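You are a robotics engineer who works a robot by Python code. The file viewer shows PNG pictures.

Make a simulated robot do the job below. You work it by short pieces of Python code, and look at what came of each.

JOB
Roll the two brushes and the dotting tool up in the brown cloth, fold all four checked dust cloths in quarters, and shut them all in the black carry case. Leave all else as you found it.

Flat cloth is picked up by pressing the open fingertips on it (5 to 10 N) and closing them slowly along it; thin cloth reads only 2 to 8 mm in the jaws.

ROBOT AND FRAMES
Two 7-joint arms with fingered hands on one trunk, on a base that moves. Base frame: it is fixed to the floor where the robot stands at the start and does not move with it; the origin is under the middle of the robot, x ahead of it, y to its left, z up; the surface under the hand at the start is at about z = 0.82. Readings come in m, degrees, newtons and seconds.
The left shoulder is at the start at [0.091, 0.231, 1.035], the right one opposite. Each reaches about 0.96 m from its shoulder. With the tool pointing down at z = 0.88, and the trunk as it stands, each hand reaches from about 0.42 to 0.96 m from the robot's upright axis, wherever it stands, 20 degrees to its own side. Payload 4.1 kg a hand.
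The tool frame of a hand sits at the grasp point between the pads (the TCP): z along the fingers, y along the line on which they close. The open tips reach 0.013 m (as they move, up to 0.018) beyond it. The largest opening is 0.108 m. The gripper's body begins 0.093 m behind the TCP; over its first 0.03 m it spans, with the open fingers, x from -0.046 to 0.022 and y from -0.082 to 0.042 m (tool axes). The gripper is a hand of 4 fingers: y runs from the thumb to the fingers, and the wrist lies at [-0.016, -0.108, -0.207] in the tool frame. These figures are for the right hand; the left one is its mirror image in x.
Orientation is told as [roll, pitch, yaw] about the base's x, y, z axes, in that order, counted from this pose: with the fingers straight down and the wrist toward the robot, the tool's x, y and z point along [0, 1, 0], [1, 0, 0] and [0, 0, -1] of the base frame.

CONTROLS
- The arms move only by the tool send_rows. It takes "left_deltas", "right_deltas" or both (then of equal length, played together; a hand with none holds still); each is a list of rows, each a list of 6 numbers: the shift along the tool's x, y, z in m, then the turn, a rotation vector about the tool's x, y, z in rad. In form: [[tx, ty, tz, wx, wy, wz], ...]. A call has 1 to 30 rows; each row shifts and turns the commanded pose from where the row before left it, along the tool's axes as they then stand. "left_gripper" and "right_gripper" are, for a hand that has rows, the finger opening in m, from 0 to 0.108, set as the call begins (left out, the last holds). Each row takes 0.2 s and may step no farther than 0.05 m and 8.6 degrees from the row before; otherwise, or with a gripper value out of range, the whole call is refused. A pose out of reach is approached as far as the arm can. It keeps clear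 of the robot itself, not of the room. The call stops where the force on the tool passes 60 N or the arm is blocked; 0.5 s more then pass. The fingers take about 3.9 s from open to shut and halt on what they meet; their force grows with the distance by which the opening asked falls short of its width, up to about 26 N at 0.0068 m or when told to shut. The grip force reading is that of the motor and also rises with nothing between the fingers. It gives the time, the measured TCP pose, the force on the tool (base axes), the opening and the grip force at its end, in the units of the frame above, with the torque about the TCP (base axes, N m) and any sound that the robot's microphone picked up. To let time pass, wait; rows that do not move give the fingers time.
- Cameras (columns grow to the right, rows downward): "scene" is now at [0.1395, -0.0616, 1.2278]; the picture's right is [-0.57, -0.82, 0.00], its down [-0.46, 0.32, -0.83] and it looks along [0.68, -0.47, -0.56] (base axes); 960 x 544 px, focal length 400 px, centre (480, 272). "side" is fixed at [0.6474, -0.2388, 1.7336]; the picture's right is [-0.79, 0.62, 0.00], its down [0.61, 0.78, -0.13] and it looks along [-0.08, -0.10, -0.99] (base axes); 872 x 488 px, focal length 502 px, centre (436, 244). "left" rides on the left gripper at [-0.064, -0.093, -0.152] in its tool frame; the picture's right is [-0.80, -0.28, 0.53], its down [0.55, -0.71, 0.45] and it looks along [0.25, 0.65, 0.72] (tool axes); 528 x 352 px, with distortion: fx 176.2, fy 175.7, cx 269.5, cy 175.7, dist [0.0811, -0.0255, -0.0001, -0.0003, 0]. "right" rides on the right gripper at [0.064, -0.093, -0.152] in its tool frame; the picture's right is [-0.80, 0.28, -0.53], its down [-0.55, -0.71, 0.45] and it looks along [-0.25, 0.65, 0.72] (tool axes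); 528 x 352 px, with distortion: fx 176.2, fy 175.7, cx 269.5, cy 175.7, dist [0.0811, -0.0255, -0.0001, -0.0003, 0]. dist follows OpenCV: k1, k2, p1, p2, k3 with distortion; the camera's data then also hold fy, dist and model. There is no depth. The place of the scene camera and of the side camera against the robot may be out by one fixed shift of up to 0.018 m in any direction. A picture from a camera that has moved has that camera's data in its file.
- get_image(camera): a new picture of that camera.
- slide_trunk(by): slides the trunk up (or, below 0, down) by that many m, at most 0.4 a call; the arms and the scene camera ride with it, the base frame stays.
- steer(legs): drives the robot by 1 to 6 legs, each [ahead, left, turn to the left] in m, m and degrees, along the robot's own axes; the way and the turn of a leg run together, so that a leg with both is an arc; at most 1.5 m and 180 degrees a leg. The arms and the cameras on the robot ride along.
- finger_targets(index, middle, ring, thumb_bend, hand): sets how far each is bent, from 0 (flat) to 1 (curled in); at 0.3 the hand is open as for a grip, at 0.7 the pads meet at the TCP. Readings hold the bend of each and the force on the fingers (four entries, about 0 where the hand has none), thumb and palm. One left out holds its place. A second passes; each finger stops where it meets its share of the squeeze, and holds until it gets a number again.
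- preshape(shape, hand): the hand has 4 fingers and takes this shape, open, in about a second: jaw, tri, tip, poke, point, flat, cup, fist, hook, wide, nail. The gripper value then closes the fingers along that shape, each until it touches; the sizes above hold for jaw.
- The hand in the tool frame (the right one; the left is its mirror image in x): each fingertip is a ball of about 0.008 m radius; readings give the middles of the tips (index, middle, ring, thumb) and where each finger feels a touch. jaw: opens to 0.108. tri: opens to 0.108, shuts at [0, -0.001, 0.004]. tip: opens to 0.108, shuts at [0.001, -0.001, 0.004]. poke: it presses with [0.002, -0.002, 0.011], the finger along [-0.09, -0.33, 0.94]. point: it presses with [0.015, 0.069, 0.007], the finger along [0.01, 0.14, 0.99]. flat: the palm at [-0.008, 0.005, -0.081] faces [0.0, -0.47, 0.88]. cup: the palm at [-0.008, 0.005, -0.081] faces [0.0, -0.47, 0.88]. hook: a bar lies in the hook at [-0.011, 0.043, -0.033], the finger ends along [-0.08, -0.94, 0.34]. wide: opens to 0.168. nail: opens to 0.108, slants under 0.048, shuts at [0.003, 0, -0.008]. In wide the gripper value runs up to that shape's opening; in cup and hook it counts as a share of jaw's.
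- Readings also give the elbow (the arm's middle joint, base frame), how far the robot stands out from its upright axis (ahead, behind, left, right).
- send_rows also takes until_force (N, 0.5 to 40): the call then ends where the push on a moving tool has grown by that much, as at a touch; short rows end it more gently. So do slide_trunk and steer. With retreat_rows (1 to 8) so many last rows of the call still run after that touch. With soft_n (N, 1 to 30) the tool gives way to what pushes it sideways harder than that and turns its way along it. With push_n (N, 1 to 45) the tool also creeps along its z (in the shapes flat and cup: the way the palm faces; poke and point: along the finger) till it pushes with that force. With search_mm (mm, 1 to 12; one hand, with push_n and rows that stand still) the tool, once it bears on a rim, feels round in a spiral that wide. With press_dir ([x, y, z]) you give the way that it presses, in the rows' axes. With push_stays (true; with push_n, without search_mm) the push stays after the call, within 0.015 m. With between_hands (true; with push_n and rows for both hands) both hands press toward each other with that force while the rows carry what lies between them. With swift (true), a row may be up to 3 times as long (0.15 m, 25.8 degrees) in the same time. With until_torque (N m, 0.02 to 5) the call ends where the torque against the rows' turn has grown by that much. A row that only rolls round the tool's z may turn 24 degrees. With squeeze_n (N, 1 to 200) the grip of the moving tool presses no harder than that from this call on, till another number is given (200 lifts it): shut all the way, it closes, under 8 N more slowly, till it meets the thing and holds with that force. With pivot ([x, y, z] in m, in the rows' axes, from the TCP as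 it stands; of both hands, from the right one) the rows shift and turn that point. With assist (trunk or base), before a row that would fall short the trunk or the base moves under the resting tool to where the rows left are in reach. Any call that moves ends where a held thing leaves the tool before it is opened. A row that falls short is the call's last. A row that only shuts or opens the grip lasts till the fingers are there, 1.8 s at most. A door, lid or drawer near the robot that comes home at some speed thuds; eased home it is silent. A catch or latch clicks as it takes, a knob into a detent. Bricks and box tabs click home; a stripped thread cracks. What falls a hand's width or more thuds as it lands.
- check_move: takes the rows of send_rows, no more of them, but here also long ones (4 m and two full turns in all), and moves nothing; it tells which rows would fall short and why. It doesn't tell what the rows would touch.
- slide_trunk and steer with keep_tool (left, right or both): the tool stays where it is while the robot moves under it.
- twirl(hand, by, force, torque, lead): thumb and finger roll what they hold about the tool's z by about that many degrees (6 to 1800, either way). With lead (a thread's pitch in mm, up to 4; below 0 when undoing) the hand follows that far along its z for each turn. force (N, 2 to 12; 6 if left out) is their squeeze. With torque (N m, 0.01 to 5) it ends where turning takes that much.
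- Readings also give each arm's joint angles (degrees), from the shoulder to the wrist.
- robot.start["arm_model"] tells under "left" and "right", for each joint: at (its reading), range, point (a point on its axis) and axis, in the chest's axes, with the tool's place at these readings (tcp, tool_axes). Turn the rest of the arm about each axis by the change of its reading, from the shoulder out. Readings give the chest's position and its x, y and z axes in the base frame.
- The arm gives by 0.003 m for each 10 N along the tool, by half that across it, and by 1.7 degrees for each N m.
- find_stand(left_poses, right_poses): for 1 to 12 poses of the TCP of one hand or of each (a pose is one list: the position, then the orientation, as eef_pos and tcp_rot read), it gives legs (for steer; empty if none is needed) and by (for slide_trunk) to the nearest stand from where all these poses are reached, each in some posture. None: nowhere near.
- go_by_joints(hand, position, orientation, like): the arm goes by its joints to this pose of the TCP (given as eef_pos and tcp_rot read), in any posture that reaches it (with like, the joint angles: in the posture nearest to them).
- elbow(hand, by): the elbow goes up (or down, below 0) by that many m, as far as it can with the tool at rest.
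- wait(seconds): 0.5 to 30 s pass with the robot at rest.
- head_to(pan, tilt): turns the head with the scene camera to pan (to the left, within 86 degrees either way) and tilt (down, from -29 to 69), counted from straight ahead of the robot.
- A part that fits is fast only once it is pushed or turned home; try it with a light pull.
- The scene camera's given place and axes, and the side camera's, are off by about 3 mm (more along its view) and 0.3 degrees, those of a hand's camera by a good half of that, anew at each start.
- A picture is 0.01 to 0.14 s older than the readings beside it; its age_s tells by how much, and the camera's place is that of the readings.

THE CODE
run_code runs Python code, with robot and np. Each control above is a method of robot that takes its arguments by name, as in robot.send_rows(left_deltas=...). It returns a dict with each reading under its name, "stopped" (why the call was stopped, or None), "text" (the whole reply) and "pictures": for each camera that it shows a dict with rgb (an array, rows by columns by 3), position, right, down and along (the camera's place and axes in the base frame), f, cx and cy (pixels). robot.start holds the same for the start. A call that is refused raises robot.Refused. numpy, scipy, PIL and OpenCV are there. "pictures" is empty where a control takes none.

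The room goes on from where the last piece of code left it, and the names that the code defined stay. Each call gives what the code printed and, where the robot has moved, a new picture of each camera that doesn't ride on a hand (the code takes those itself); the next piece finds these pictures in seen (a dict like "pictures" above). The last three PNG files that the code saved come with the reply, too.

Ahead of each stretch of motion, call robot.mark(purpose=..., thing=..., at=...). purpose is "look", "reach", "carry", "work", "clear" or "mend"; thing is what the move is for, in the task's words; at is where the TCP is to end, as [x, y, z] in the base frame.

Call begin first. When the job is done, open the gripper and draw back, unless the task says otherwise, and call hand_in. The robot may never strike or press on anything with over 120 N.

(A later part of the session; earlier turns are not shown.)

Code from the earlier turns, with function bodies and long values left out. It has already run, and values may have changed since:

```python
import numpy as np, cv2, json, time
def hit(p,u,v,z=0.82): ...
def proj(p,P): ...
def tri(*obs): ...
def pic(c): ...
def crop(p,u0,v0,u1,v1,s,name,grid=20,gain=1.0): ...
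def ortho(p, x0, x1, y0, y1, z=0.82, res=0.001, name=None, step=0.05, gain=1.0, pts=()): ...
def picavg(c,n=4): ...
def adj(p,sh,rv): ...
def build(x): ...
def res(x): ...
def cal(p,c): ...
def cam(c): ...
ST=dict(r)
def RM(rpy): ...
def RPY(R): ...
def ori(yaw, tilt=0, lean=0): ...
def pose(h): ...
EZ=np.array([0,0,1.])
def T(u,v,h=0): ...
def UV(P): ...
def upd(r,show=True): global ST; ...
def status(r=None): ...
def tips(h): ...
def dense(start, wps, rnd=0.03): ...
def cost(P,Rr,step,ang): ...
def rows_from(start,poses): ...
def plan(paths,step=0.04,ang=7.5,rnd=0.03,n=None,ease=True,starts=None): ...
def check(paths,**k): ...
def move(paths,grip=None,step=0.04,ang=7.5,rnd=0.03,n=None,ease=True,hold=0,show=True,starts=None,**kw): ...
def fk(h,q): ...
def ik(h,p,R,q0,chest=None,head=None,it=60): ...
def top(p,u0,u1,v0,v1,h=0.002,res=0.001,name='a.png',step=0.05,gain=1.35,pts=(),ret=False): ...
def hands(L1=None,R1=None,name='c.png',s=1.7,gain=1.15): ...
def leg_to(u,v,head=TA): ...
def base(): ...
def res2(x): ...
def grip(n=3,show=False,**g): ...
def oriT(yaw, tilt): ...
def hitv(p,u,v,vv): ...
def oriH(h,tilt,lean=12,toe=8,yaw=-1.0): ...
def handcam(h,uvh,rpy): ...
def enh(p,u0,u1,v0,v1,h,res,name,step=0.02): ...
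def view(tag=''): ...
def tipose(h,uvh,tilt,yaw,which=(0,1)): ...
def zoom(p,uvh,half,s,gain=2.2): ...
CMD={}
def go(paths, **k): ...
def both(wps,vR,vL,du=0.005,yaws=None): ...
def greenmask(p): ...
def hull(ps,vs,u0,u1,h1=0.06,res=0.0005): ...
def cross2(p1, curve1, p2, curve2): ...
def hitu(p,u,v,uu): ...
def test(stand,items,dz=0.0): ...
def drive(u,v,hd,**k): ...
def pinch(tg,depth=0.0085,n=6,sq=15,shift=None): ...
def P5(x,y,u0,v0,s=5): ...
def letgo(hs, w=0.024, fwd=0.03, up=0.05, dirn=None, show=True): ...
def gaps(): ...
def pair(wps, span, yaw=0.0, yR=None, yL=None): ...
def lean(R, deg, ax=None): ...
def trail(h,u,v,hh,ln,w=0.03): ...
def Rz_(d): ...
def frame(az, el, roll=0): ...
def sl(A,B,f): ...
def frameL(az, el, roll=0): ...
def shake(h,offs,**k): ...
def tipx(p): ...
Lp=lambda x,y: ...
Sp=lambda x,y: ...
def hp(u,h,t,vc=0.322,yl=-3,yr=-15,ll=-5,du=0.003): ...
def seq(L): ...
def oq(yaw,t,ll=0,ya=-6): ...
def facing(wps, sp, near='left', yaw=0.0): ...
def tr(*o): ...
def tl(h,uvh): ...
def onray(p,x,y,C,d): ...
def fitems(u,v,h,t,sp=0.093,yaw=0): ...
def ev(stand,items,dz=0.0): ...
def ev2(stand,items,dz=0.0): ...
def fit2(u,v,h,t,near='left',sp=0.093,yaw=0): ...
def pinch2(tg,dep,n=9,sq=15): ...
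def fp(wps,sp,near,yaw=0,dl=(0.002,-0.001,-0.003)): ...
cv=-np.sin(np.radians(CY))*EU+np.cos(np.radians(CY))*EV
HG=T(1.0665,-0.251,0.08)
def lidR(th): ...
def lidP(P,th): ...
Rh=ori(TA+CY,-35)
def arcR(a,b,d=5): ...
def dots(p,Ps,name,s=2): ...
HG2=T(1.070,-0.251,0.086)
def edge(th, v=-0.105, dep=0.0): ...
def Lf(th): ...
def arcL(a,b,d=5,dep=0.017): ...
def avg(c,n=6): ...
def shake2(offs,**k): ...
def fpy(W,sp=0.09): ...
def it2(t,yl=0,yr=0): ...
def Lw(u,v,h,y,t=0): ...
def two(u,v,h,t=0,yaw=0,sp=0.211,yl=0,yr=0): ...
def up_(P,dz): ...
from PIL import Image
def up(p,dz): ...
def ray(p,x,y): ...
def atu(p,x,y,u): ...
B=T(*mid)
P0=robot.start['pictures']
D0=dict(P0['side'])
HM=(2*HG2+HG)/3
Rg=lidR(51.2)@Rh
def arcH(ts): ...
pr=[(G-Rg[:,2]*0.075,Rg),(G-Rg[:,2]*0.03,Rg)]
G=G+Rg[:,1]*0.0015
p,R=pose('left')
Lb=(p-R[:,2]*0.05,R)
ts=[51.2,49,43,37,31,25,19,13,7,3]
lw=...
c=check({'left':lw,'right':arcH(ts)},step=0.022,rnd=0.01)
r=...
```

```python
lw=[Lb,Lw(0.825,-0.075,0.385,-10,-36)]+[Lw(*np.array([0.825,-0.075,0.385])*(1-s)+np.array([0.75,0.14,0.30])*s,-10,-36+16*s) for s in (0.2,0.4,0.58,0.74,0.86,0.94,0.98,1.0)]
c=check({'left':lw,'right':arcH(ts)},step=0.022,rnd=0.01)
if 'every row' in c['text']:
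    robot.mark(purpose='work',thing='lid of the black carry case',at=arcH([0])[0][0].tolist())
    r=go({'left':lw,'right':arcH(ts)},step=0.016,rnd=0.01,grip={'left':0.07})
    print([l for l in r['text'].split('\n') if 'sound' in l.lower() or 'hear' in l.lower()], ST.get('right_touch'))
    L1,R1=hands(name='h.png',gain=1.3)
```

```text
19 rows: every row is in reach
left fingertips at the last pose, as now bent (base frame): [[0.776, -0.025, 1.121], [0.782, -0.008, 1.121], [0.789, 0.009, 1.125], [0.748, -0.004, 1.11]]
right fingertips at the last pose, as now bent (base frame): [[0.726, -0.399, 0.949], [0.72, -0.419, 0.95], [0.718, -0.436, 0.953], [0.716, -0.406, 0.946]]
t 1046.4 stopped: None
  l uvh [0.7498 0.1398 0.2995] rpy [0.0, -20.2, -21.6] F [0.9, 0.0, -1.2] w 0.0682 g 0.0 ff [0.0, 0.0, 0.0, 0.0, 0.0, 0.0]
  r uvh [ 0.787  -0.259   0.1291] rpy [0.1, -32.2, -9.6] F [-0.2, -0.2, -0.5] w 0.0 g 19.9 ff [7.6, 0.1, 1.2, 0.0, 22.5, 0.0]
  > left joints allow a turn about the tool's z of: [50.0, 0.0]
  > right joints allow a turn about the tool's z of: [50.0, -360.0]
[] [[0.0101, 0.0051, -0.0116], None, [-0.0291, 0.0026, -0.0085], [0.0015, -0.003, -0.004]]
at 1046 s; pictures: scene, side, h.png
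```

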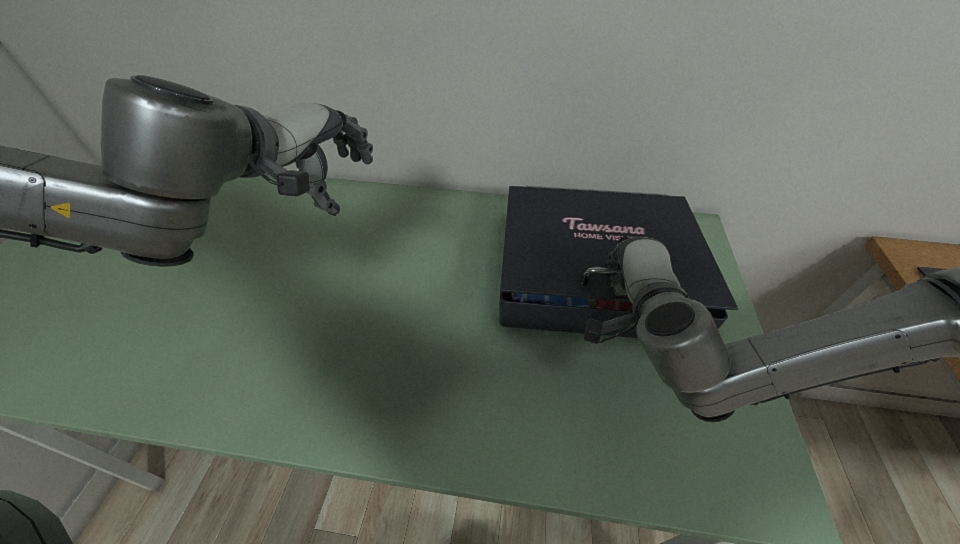

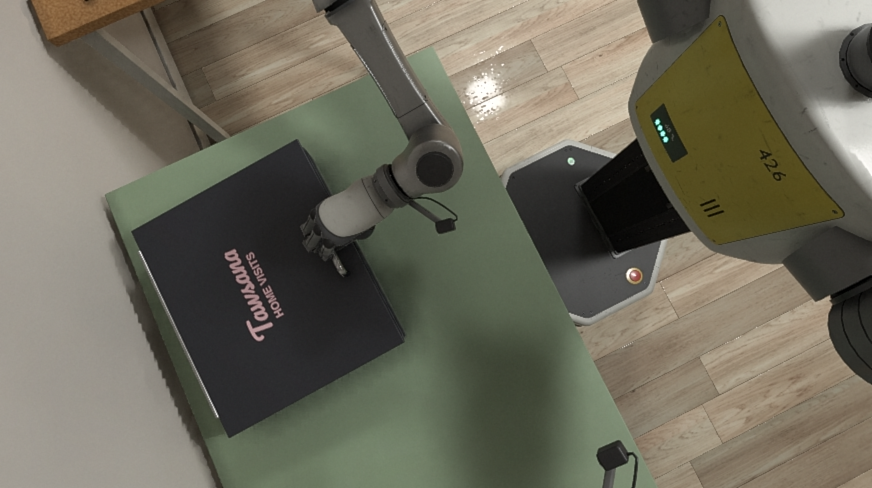

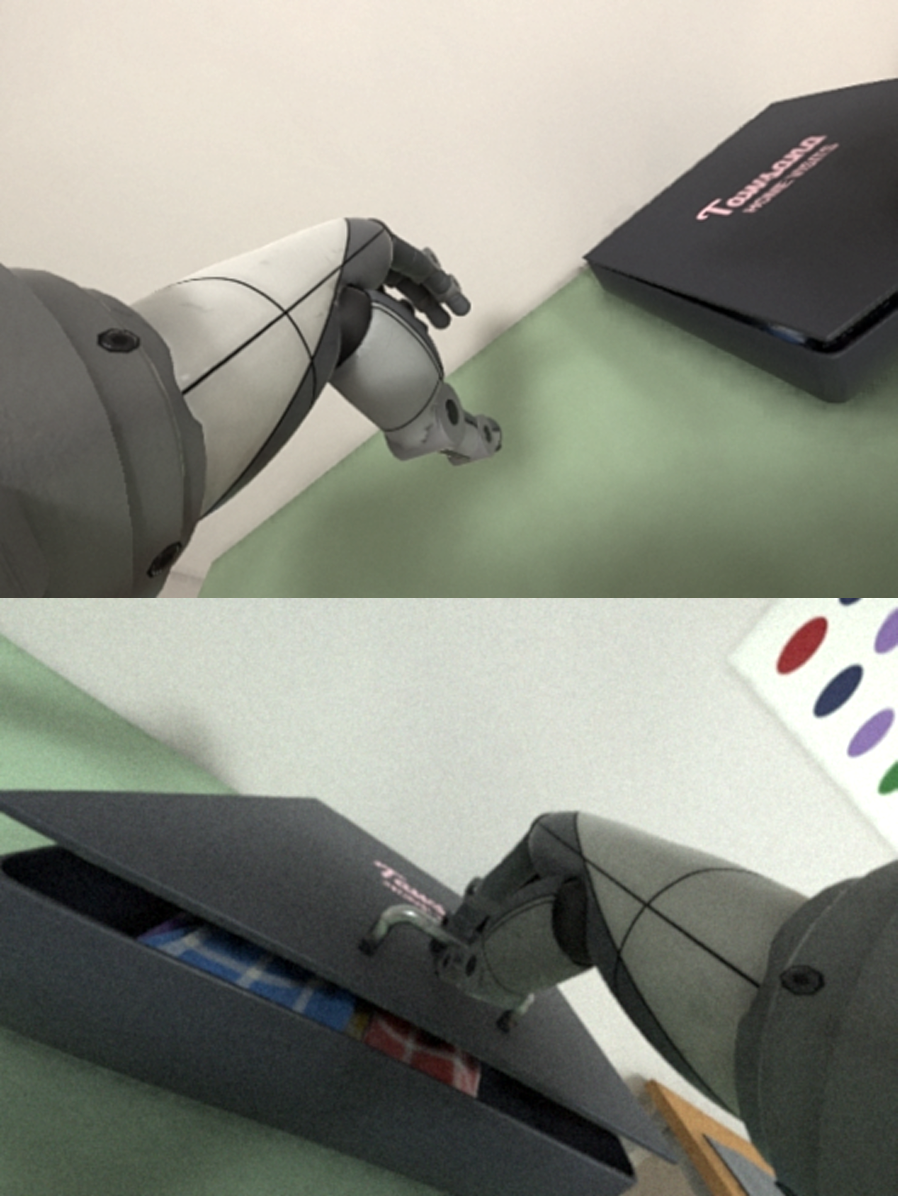

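```python
r=go({'right':arcH([1.5,0,-0.7])},step=0.003,rnd=0.002)
print([l for l in r['text'].split('\n') if 'sound' in l.lower() or 'hear' in l.lower()], ST.get('right_touch'))
L1,R1=hands(name='h.png',gain=1.5)
```

```text
t 1048.5 stopped: None
  l uvh [0.7497 0.1393 0.2999] rpy [0.0, -20.2, -21.6] F [1.1, 0.6, -1.6] w 0.0682 g 0.0 ff [0.1, 0.1, 0.0, 0.1, 0.0, 0.0]
  r uvh [ 0.7849 -0.2591  0.1106] rpy [-0.1, -35.8, -9.6] F [-1.9, -1.4, 0.6] w 0.0 g 20.2 ff [7.7, 0.0, 1.2, 0.0, 23.1, 0.0]
  > right joints allow a turn about the tool's z of: [100.0, -360.0]
[] [[0.0101, 0.0047, -0.0121], None, [-0.0282, 0.0027, -0.0085], [0.0025, -0.0032, -0.0034]]
at 1048 s; pictures: scene, side, h.png
```

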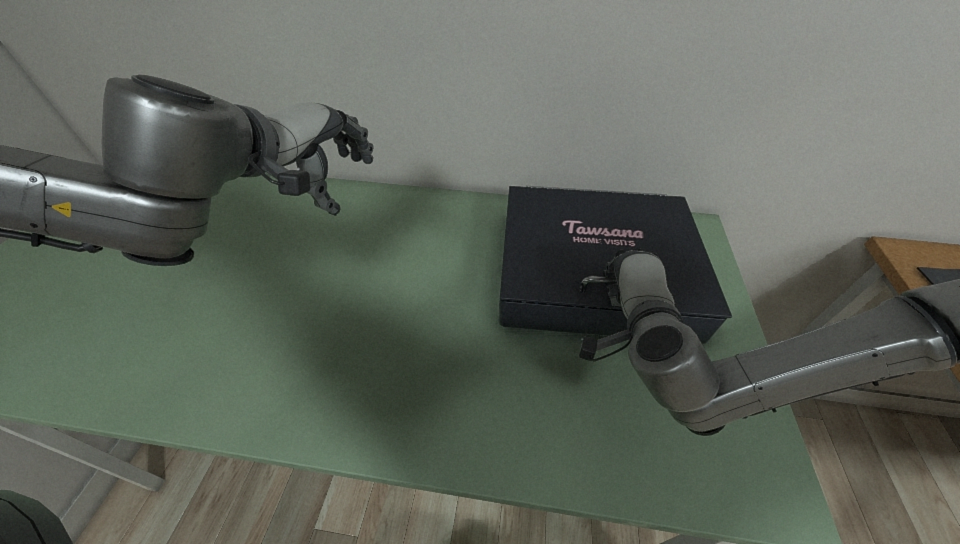

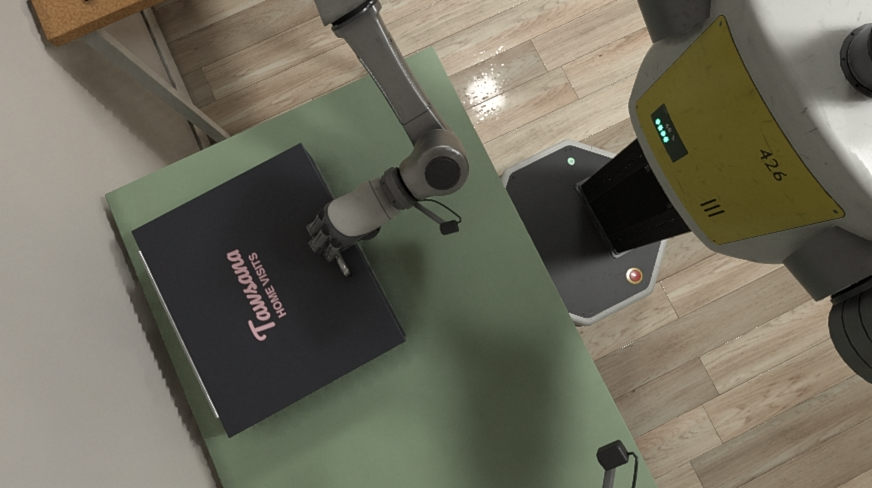

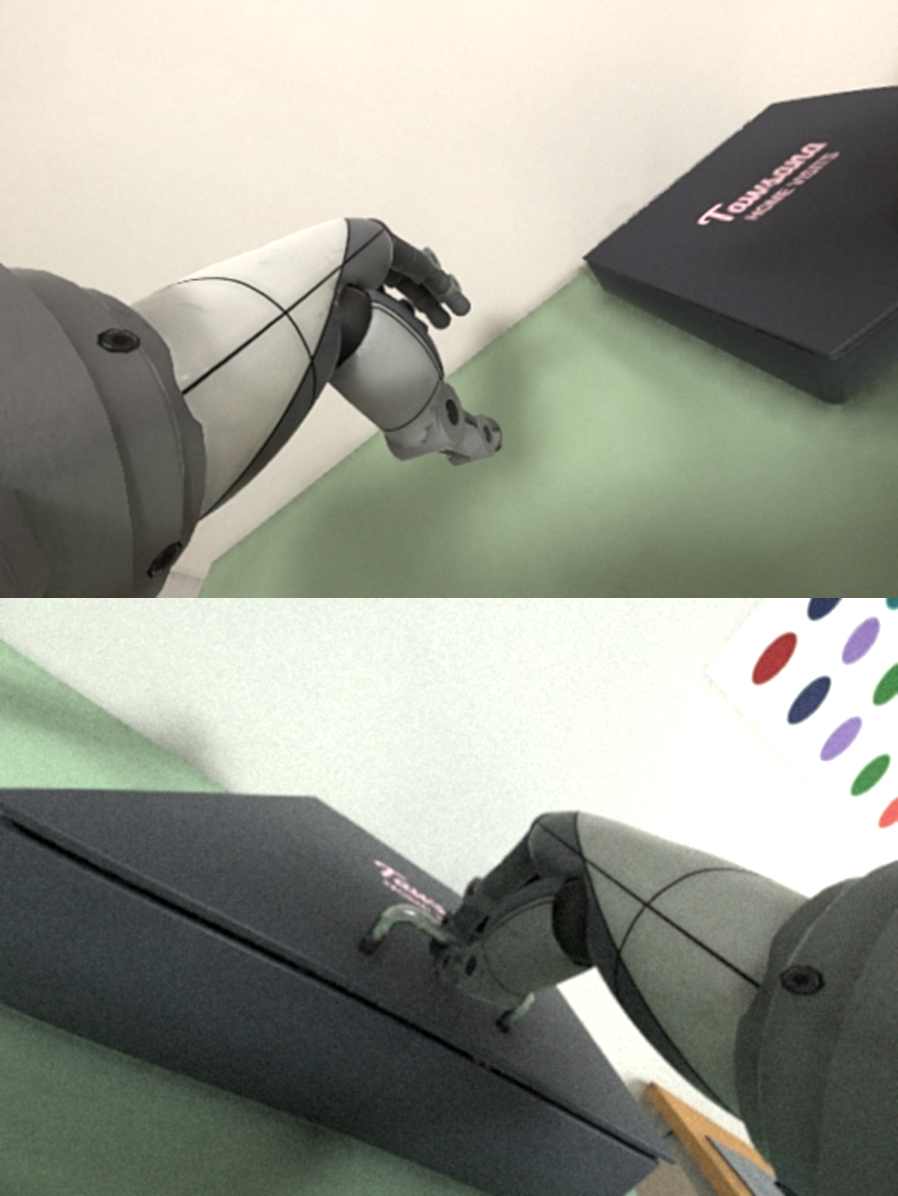

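```python
r=go({'right':arcH([-1.55])},n=3,ease=False,hold=2)
print([l for l in r['text'].split('\n') if 'sound' in l.lower() or 'hear' in l.lower()], ST.get('right_touch'))
R1=avg('right',4); crop(R1,0,90,420,352,2.4,'a.png',gain=1.8)
D=avg('side',4)
im=np.hstack([np.asarray(p['rgb'])[120:370,280:430] for p in (D0,D)]).astype(float)
Image.fromarray(np.clip(im*1.5,0,255).astype('uint8')).resize((1050,875),Image.BICUBIC).save('b.png')
```

```text
t 1050.0 stopped: None
  l uvh [0.7497 0.1393 0.2999] rpy [0.0, -20.2, -21.6] F [0.9, 0.6, -1.7] w 0.0682 g 0.0 ff [0.1, 0.0, 0.0, 0.0, 0.1, 0.0]
  r uvh [ 0.7846 -0.259   0.1072] rpy [0.3, -36.7, -9.4] F [-1.8, -0.6, -0.2] w 0.0 g 19.9 ff [8.9, 0.0, 1.0, 0.1, 23.6, 0.1]
  > right joints allow a turn about the tool's z of: [50.0, -350.0]
[] [[0.0098, 0.0055, -0.0119], None, [-0.0281, 0.0025, -0.0084], [0.002, -0.0029, -0.0045]]
at 1050 s; pictures: scene, side, a.png, b.png
```

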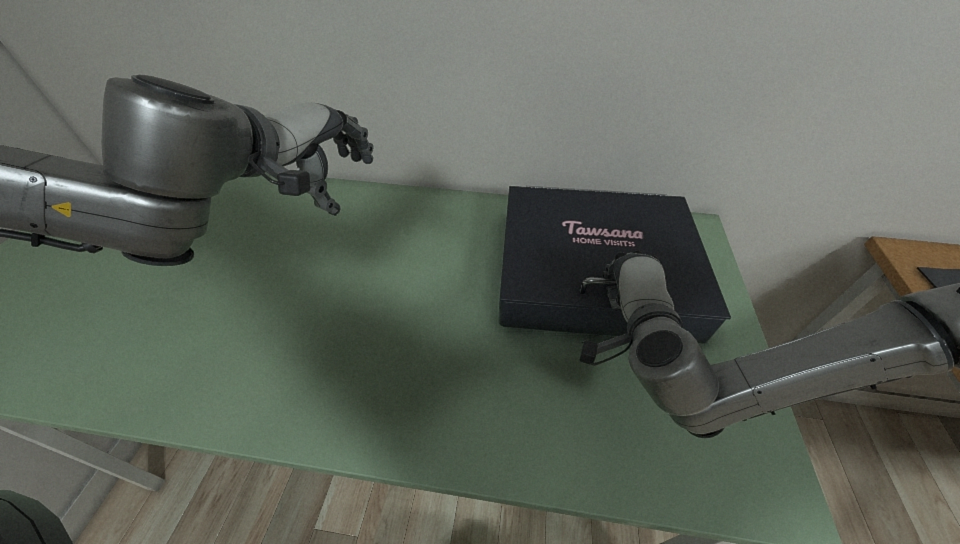

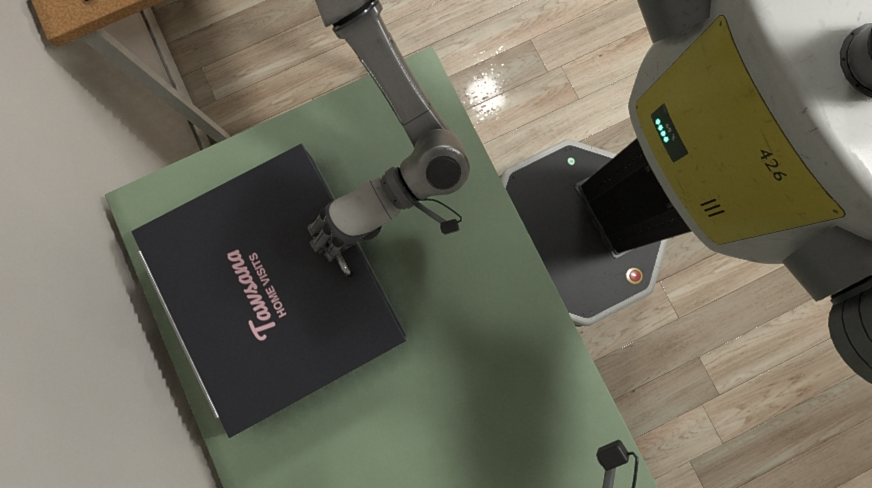

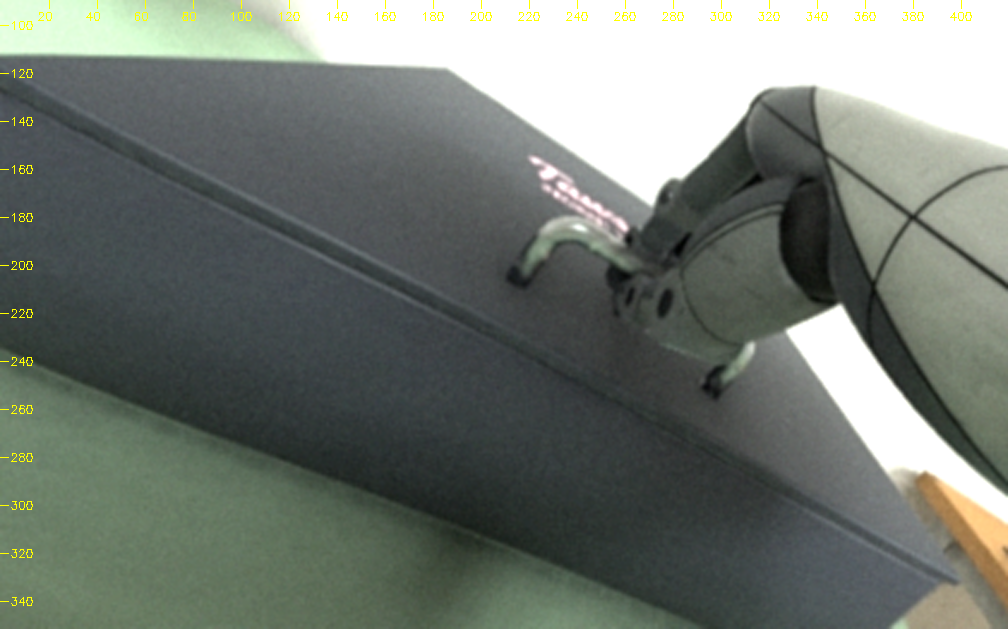

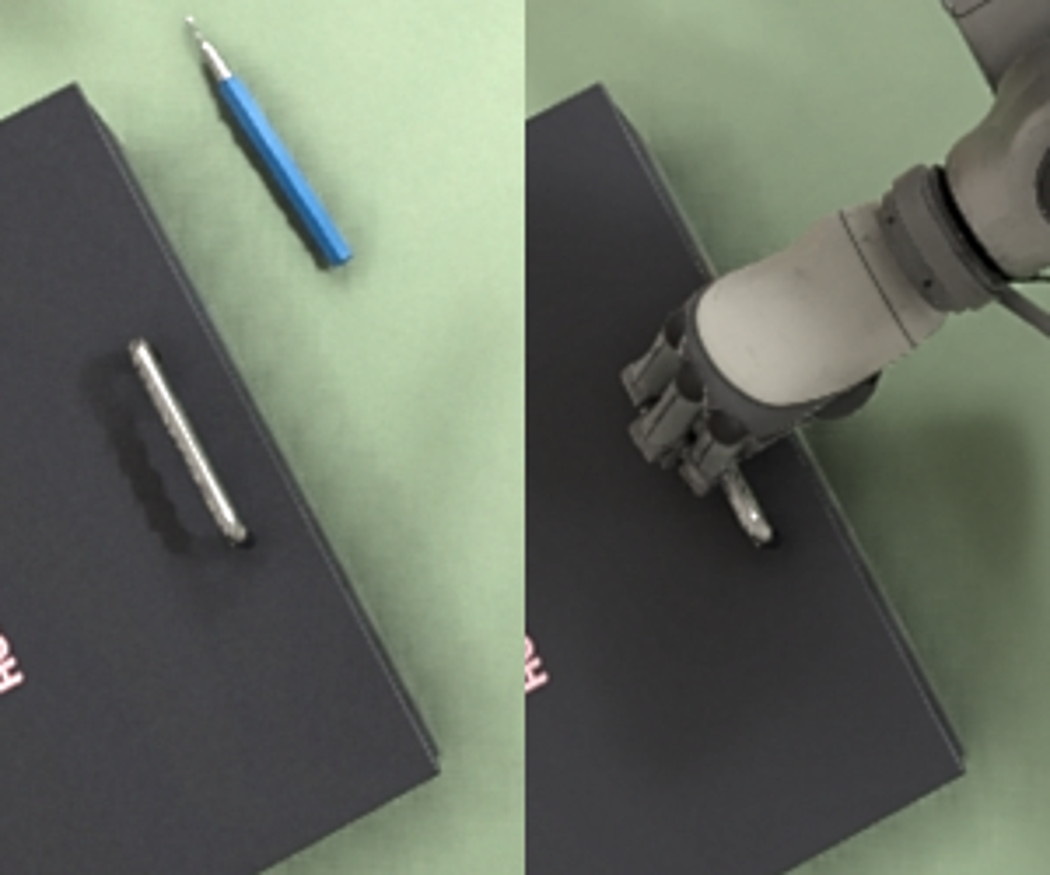

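```python
p,R=pose('right')
q1=p+EZ*0.005; q2=q1-R[:,2]*0.035
end=Lw(0.72,-0.40,0.28,2,-20)
c=check({'right':[(q1,R),(q2,R),(q2-R[:,2]*0.03+EZ*0.03,R),end]})
if 'every row' in c['text']:
    robot.mark(purpose='clear',thing='handle of the black carry case',at=end[0].tolist())
    ps=[(p,R)]*3+[(p+EZ*0.002,R),(p+EZ*0.004,R),(q1,R),(q1-R[:,2]*0.005,R),(q1-R[:,2]*0.017,R),(q2,R)]
    r=upd(robot.send_rows(right_deltas=rows_from((p,R),ps),right_gripper=0.023)); CMD.pop('right',None)
    if not r['stopped']:
        r=go({'right':[(q2-R[:,2]*0.03+EZ*0.03,R),end]},step=0.028,rnd=0.05,grip={'right':0.07})
```

```text
8 rows: right hand would fall short: row 6, 7, 8 (row 6: the arm would meet the robot's body; short by 0.035 m and 4.0 degrees; another posture of the arm reaches the last pose; with assist the robot looks for a place from which the rows are in reach)
right fingertips at the last pose, as now bent (base frame): [[0.632, -0.525, 1.098], [0.625, -0.543, 1.099], [0.625, -0.56, 1.101], [0.623, -0.531, 1.097]]
at 1050 s; pictures: scene, side
```

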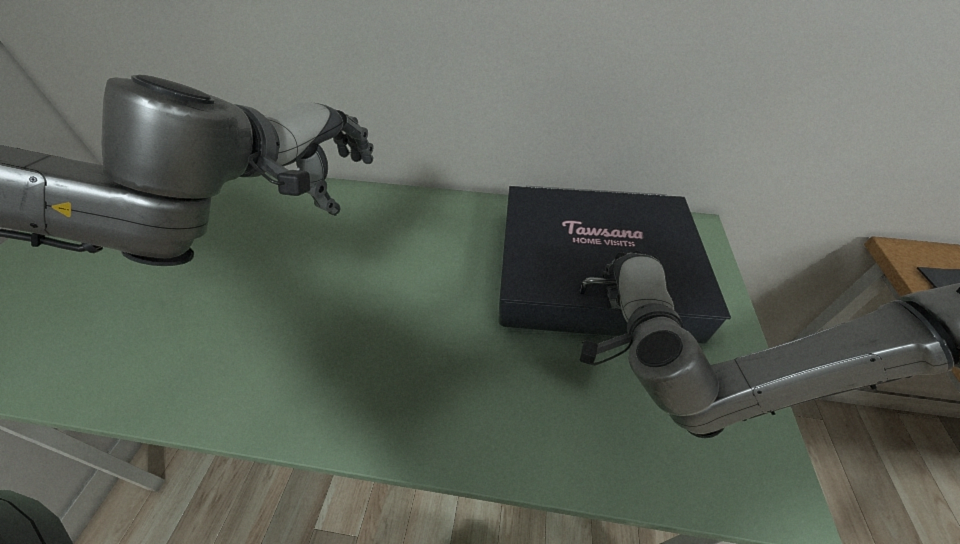

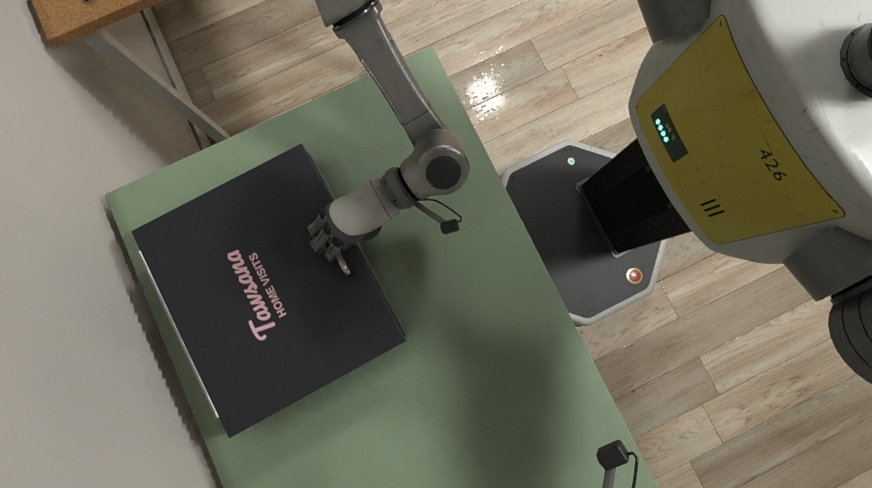

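```python
ok=None
for end in [Lw(0.75,-0.30,0.28,8,-18),Lw(0.77,-0.27,0.28,4,-18),Lw(0.78,-0.27,0.27,2,-12)]:
    mid_=(q2-R[:,2]*0.015+EZ*0.03,R)
    c=check({'right':[(q1,R),(q2,R),mid_,end]},step=0.028)
    if 'every row' in c['text']: ok=end; break
if ok is not None:
    robot.mark(purpose='clear',thing='handle of the black carry case',at=ok[0].tolist())
    ps=[(p,R)]*3+[(p+EZ*0.002,R),(p+EZ*0.004,R),(q1,R),(q1-R[:,2]*0.005,R),(q1-R[:,2]*0.017,R),(q2,R)]
    r=upd(robot.send_rows(right_deltas=rows_from((p,R),ps),right_gripper=0.023)); CMD.pop('right',None)
    print([l for l in r['text'].split('\n') if 'sound' in l.lower() or 'hear' in l.lower()])
    if not r['stopped']:
        r=go({'right':[mid_,ok]},step=0.024,rnd=0.05,grip={'right':0.07})
        L1,R1=hands(name='h.png',gain=1.5)
```

```text
8 rows: every row is in reach
right fingertips at the last pose, as now bent (base frame): [[0.681, -0.433, 1.097], [0.676, -0.451, 1.098], [0.677, -0.468, 1.1], [0.672, -0.439, 1.097]]
t 1053.6 stopped: None
  l uvh [0.75   0.1394 0.3   ] rpy [0.0, -20.2, -21.6] F [0.5, 0.3, -1.1] w 0.0682 g 0.1 ff [0.0, 0.0, 0.0, 0.0, 0.1, 0.0]
  r uvh [ 0.7642 -0.2595  0.1399] rpy [0.1, -36.7, -9.3] F [-0.2, 0.7, -2.6] w 0.0239 g 0.2 ff [0.0, 0.1, 0.0, 0.0, 0.0, 0.1]
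  > right joints allow a turn about the tool's z of: [90.0, -310.0]
[]
t 1055.8 stopped: None
  l uvh [0.75   0.1394 0.2998] rpy [0.0, -20.2, -21.6] F [1.5, 0.5, -1.2] w 0.0682 g 0.0 ff [0.0, 0.1, 0.1, 0.0, 0.0, 0.0]
  r uvh [ 0.7496 -0.2992  0.2801] rpy [-0.1, -17.8, -3.5] F [-0.9, 1.5, -3.3] w 0.0707 g 0.1 ff [0.0, 0.1, 0.0, 0.0, 0.0, 0.0]
  > right joints allow a turn about the tool's z of: [0.0, -360.0]
at 1056 s; pictures: scene, side, h.png
```

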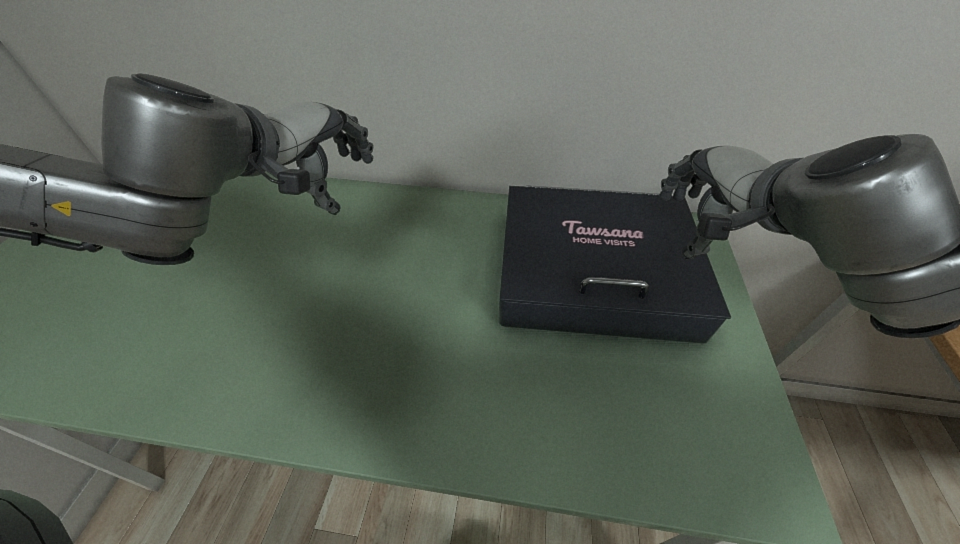

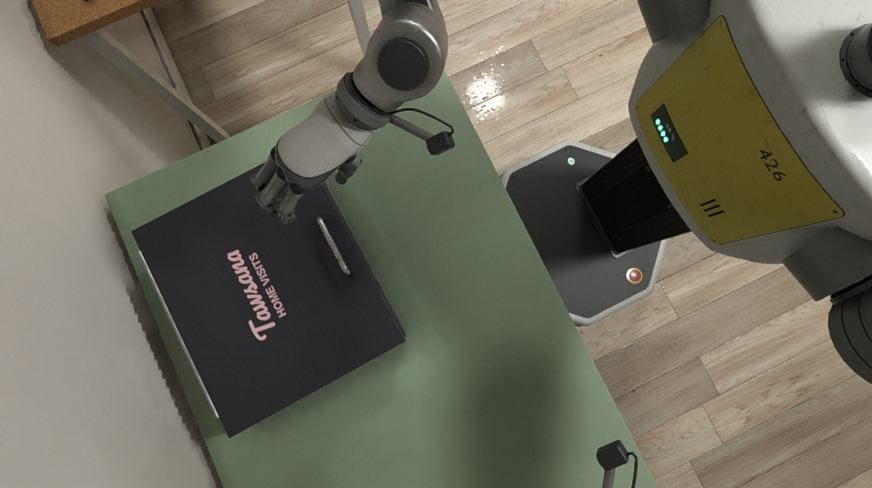

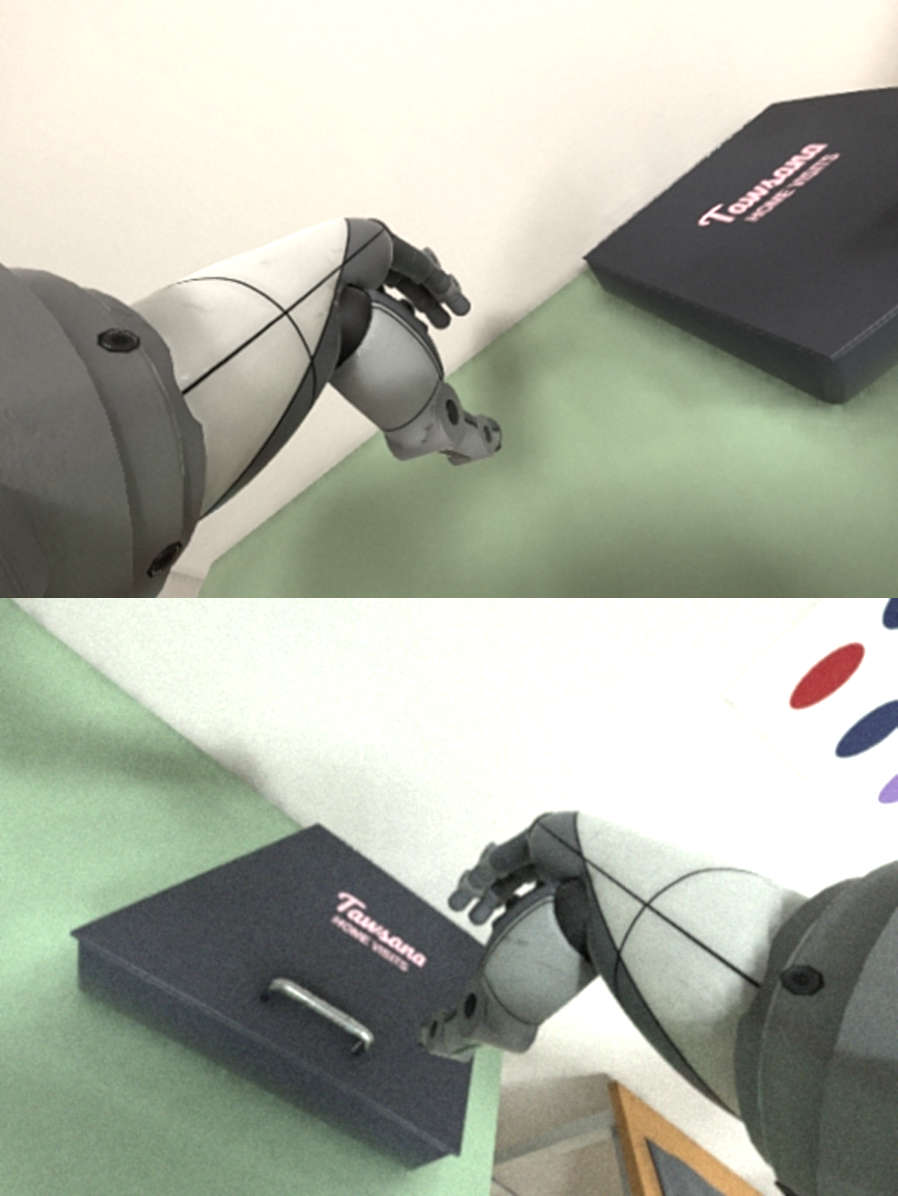

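```python
D=avg('side',3)
Image.fromarray(np.vstack([np.asarray(P0['side']['rgb']),np.asarray(D['rgb']).astype('uint8')])).save('a.png')
Image.fromarray(np.asarray(P0['scene']['rgb'])).save('b.png')
```

```text
at 1056 s; pictures: a.png, b.png
```

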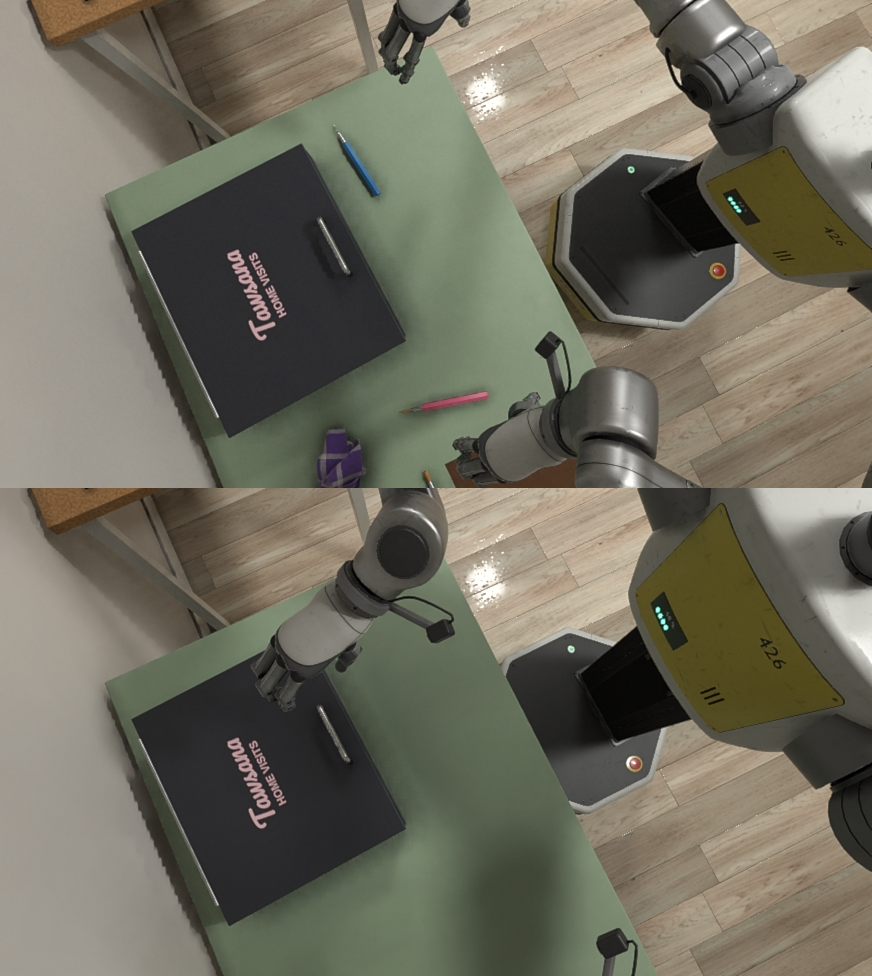

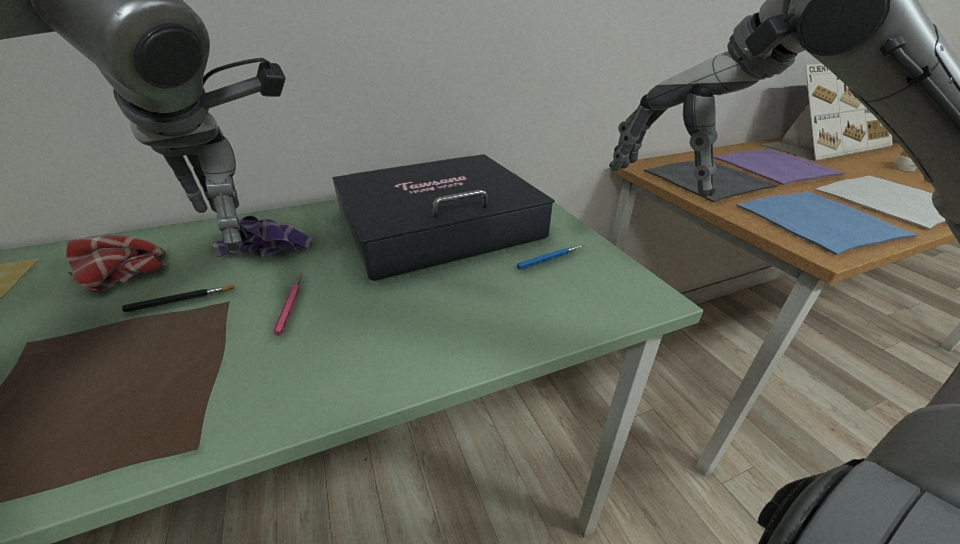

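Request:
hand_in()

```text
Handed in.
```

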